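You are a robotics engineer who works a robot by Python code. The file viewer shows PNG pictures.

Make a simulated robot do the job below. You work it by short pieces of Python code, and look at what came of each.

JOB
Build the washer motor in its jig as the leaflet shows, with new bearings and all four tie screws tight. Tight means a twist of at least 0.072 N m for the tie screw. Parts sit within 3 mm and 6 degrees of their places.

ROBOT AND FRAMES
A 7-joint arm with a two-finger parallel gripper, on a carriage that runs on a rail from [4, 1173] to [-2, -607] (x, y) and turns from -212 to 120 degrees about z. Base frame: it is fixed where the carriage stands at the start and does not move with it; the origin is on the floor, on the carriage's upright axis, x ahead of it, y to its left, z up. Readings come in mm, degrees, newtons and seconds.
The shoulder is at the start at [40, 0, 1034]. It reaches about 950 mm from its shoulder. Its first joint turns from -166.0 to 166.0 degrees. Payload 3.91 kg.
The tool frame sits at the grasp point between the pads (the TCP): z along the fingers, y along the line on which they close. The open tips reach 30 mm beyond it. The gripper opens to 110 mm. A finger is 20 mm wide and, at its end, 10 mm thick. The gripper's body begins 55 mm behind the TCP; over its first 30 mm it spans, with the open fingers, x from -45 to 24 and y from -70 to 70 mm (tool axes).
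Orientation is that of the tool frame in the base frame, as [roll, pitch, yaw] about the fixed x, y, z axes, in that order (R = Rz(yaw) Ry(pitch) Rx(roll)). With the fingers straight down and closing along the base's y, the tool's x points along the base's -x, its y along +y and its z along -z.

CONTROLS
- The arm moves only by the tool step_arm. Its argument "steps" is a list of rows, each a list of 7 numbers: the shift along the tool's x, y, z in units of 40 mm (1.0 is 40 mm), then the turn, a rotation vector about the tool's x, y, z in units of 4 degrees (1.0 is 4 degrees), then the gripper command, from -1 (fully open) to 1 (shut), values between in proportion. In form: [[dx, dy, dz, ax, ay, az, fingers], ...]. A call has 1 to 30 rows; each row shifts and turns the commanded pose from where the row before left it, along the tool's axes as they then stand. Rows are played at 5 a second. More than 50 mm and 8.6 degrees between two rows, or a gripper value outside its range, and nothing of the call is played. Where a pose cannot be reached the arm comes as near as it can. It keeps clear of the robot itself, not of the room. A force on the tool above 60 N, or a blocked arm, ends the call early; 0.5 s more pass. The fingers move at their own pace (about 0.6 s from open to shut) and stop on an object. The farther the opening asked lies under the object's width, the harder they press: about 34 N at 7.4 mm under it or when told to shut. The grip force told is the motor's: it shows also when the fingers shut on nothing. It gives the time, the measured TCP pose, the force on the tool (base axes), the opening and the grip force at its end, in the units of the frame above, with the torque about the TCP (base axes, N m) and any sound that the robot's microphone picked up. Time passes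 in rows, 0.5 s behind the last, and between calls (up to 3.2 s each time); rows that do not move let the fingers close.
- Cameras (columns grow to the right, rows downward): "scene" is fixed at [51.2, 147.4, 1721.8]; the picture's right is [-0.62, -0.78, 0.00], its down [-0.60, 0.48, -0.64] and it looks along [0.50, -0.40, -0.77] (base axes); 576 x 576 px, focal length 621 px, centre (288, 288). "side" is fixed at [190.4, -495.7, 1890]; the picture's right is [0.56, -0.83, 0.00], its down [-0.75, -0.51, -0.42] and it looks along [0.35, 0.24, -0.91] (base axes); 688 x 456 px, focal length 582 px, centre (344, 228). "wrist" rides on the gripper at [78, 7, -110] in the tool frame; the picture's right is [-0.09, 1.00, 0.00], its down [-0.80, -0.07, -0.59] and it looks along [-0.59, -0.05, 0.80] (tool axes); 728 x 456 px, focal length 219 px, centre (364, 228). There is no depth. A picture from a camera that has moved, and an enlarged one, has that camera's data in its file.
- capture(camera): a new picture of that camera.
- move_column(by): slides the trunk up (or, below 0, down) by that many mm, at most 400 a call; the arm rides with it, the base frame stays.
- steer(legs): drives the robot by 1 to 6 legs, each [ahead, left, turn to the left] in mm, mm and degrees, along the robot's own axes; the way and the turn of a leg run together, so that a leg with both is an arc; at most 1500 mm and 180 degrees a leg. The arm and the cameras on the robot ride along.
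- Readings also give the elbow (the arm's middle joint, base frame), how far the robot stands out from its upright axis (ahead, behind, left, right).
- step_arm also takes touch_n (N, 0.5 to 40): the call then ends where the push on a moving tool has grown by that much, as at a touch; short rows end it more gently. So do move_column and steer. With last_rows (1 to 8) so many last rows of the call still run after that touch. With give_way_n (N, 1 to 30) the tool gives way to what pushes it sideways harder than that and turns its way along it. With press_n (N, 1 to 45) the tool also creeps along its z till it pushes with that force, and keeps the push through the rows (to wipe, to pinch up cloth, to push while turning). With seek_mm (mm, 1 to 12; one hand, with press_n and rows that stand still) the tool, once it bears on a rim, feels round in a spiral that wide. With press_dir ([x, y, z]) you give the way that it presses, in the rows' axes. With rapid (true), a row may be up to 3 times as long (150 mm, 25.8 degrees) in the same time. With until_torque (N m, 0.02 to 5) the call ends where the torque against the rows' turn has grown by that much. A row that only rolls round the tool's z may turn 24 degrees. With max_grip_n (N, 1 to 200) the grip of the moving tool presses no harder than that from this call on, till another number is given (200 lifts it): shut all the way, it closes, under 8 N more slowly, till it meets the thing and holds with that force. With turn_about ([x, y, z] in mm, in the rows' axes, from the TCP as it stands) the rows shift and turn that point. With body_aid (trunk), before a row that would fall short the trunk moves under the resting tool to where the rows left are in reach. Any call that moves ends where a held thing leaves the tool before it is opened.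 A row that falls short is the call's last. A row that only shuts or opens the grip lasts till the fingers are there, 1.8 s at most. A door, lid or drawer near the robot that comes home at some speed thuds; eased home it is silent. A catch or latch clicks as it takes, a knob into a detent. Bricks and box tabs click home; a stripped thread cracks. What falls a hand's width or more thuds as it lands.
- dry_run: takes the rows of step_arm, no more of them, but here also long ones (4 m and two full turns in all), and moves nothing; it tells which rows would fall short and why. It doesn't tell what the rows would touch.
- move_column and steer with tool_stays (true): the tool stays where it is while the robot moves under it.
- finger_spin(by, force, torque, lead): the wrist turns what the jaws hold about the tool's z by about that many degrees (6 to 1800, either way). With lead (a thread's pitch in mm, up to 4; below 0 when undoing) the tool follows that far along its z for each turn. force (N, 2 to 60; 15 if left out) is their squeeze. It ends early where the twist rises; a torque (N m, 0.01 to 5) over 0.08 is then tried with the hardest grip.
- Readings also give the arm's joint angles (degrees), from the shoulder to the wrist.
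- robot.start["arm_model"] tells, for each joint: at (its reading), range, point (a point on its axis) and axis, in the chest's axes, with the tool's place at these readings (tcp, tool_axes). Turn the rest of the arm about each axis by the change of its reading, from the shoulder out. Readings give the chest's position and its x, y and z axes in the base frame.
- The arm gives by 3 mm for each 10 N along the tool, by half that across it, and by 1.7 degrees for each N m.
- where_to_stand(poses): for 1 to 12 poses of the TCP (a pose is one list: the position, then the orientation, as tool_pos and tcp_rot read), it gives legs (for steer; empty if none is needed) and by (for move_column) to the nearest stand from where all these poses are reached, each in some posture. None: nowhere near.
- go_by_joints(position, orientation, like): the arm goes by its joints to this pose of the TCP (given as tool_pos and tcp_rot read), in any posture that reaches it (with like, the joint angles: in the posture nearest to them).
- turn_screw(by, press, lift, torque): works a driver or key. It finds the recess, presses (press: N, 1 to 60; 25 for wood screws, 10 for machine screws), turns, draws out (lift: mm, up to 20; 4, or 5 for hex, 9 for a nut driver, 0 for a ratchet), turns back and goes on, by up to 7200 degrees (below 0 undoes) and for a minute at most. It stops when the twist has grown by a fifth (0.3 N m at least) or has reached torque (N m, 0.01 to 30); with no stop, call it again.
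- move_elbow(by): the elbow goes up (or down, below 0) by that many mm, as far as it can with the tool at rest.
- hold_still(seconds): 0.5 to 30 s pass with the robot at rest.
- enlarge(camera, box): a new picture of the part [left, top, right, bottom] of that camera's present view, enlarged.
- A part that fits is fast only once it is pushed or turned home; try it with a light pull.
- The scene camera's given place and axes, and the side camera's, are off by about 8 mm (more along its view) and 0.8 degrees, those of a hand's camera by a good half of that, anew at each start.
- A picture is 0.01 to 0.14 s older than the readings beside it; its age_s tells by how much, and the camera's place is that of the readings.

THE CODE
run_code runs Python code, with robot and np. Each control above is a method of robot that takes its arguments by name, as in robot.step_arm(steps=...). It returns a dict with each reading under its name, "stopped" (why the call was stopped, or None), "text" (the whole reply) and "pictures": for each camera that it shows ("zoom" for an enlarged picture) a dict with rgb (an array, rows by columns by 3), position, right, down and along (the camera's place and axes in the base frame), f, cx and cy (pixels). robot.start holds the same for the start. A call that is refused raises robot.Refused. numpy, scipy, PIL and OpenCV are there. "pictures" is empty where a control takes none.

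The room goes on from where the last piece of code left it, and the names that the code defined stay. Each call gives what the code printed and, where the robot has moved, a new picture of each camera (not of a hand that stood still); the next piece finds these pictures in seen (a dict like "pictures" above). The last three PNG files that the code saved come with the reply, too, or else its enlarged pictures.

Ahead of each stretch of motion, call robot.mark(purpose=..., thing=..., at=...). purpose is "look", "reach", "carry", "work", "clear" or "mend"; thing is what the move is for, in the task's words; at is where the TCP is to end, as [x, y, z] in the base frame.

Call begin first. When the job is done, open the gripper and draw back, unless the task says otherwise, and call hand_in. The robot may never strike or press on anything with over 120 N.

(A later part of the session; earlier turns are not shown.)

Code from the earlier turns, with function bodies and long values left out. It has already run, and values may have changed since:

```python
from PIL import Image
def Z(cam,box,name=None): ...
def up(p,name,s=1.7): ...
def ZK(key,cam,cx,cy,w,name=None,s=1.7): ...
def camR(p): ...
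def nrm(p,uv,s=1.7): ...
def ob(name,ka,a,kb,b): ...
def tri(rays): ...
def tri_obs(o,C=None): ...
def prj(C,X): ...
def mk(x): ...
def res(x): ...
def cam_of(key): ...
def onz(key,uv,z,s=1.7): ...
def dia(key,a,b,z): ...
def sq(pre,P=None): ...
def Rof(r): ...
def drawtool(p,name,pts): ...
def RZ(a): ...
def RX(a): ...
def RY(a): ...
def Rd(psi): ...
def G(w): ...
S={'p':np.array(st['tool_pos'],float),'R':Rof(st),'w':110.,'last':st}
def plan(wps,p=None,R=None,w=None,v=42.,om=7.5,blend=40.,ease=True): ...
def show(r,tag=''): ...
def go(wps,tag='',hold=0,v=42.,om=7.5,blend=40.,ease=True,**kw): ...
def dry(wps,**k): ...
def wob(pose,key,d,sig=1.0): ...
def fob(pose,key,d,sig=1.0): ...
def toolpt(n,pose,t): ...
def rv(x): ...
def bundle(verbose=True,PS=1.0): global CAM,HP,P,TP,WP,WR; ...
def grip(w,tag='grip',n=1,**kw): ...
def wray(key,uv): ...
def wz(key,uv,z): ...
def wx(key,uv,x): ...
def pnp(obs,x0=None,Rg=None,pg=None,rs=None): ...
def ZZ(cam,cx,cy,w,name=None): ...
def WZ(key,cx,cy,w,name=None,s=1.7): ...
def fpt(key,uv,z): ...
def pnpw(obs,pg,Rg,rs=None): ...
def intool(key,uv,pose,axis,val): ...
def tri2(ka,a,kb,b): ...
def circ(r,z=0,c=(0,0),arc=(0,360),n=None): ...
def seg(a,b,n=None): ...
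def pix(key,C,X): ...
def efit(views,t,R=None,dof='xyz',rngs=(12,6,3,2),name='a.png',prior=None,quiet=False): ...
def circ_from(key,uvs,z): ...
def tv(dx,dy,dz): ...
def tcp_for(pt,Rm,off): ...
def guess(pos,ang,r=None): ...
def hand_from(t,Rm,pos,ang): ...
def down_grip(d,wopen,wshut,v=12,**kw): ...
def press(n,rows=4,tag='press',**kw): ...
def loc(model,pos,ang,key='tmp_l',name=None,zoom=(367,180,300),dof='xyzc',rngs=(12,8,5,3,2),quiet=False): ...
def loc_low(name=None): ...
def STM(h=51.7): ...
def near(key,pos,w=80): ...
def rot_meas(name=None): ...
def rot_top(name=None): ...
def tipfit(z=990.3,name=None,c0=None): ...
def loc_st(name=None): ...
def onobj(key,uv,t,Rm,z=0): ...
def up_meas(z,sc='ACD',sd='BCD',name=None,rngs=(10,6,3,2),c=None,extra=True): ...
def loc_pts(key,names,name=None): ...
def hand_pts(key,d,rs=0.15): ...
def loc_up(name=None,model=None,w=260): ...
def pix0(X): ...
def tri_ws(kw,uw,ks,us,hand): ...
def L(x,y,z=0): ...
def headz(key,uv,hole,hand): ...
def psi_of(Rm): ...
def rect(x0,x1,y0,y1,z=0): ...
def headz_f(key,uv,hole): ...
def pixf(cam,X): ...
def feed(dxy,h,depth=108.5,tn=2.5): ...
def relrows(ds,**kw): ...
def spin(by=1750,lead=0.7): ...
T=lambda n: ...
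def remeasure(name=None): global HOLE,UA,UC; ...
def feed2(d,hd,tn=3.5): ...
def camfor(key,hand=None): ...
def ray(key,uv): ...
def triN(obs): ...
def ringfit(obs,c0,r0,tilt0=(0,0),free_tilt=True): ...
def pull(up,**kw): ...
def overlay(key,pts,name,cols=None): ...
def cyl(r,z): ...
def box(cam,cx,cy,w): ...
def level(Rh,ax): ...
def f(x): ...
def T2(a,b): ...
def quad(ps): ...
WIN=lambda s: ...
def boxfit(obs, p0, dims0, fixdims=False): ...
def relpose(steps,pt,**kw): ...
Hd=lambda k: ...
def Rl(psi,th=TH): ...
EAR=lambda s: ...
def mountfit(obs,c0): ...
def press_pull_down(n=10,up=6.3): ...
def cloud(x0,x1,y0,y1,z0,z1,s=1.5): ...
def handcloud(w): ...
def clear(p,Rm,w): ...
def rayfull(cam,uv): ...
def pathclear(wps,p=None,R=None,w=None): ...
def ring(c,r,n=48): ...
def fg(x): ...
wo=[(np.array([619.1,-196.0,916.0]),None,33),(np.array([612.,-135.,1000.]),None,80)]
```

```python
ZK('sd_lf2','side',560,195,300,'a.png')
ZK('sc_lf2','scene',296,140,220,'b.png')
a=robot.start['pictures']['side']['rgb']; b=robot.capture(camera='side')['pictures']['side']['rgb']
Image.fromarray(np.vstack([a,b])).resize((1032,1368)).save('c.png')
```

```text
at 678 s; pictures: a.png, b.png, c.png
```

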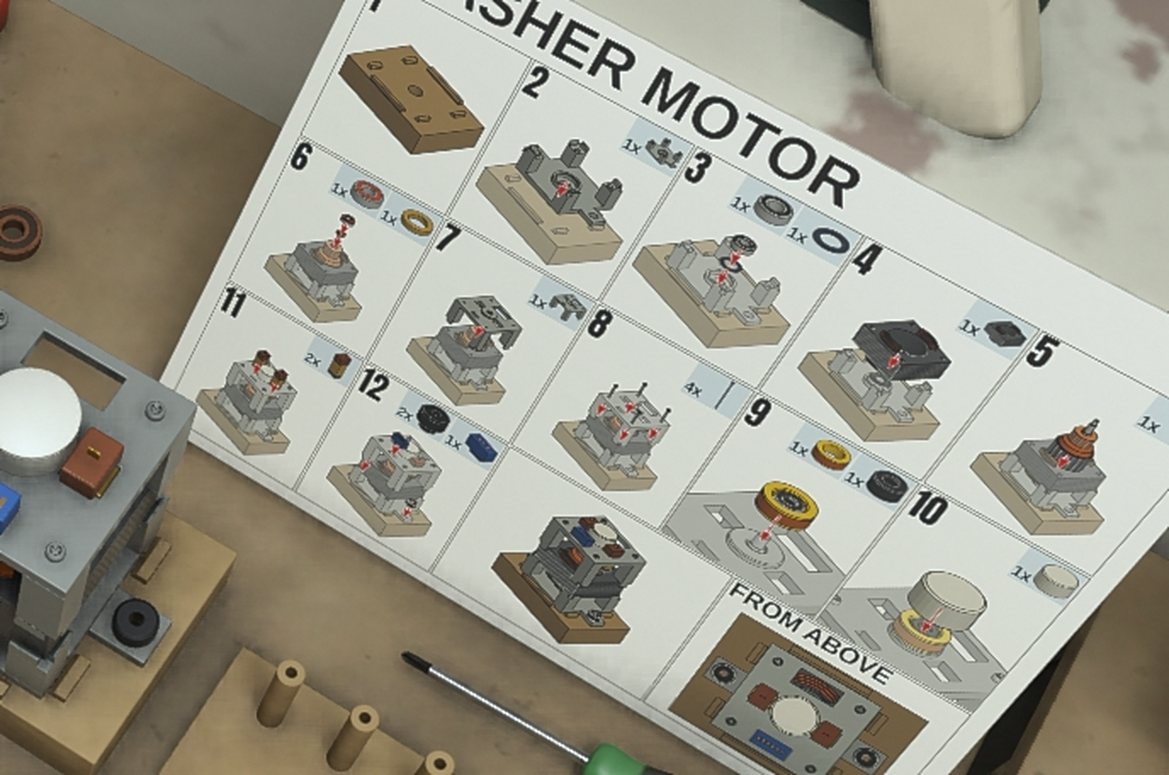

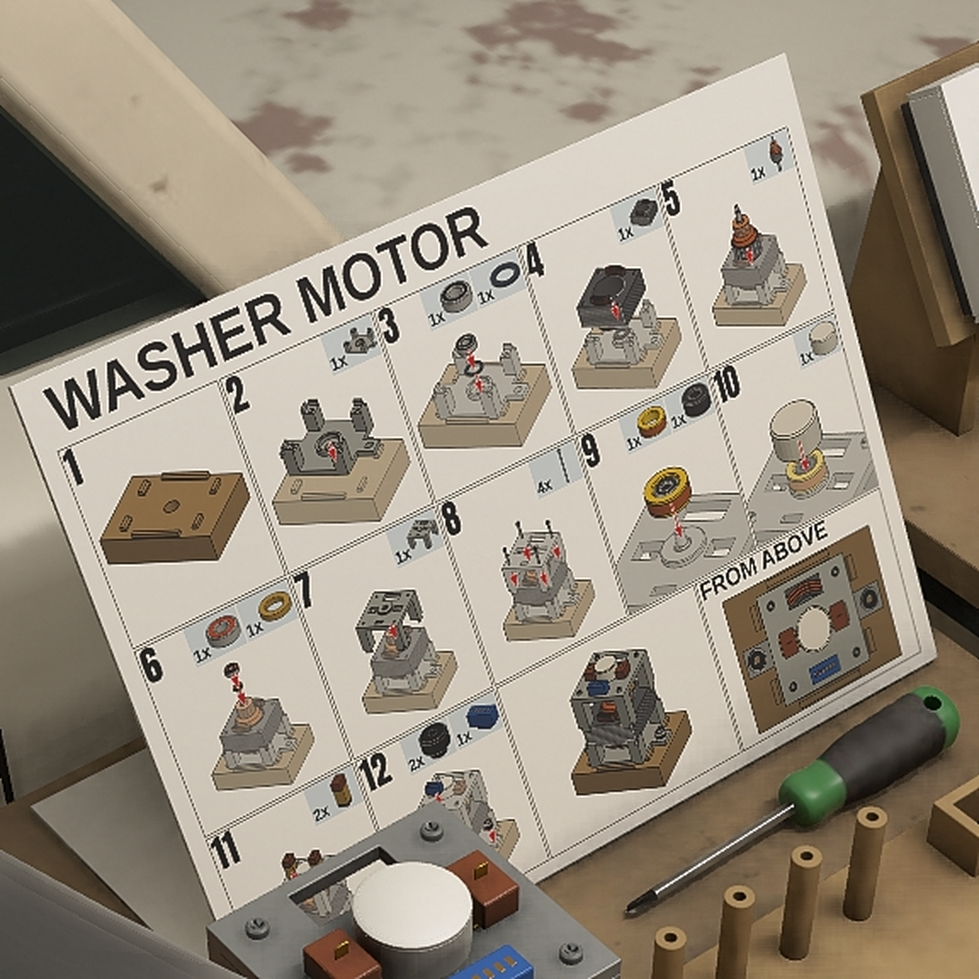

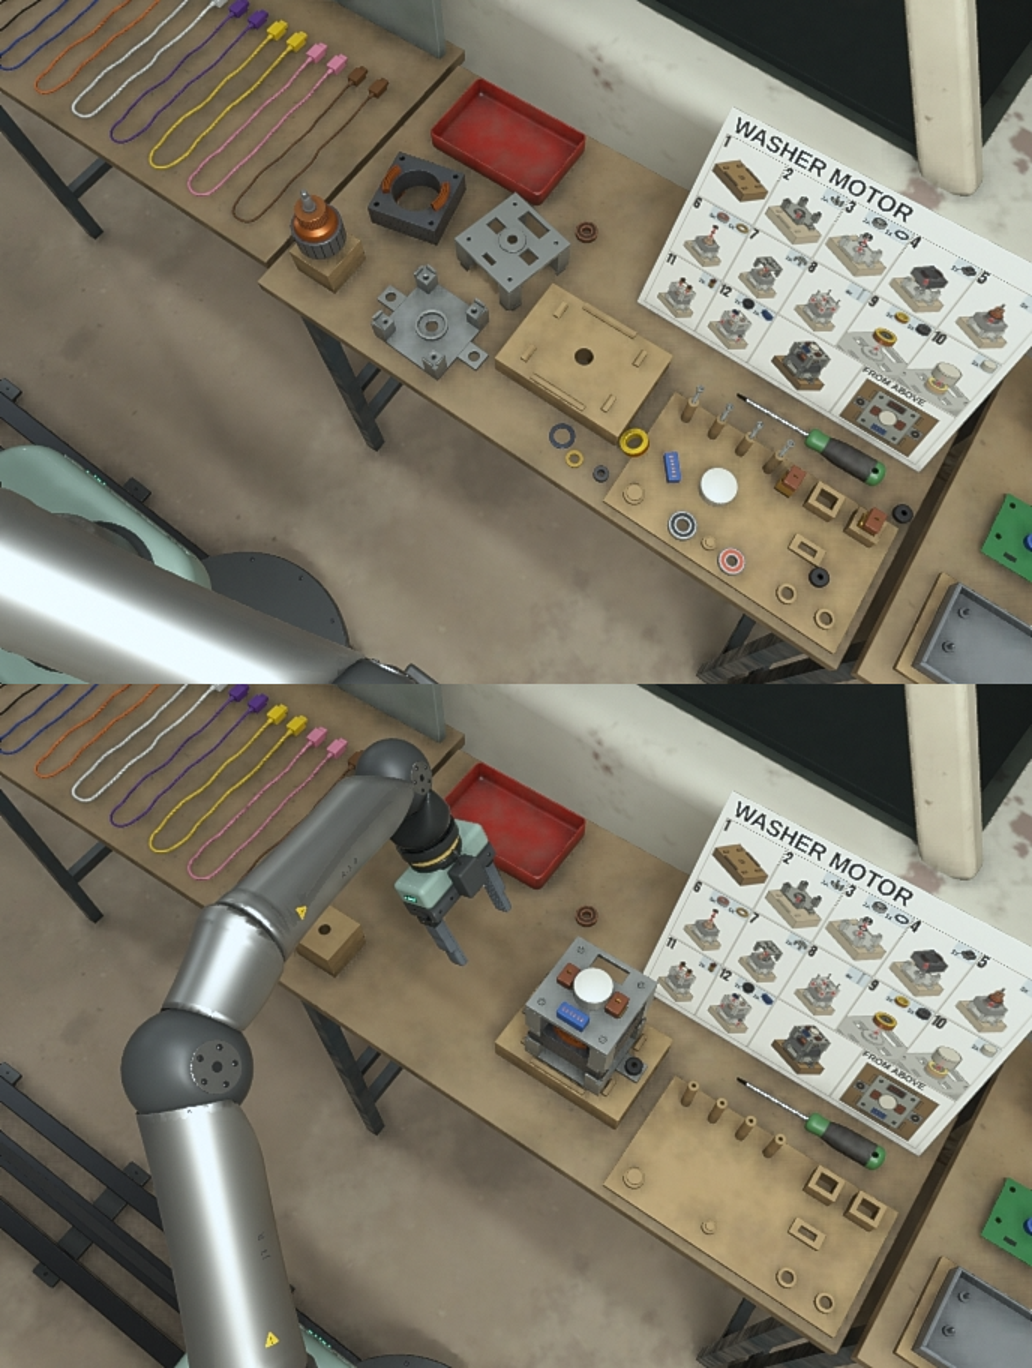

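Request:
hand_in()

```text
Handed in.
```

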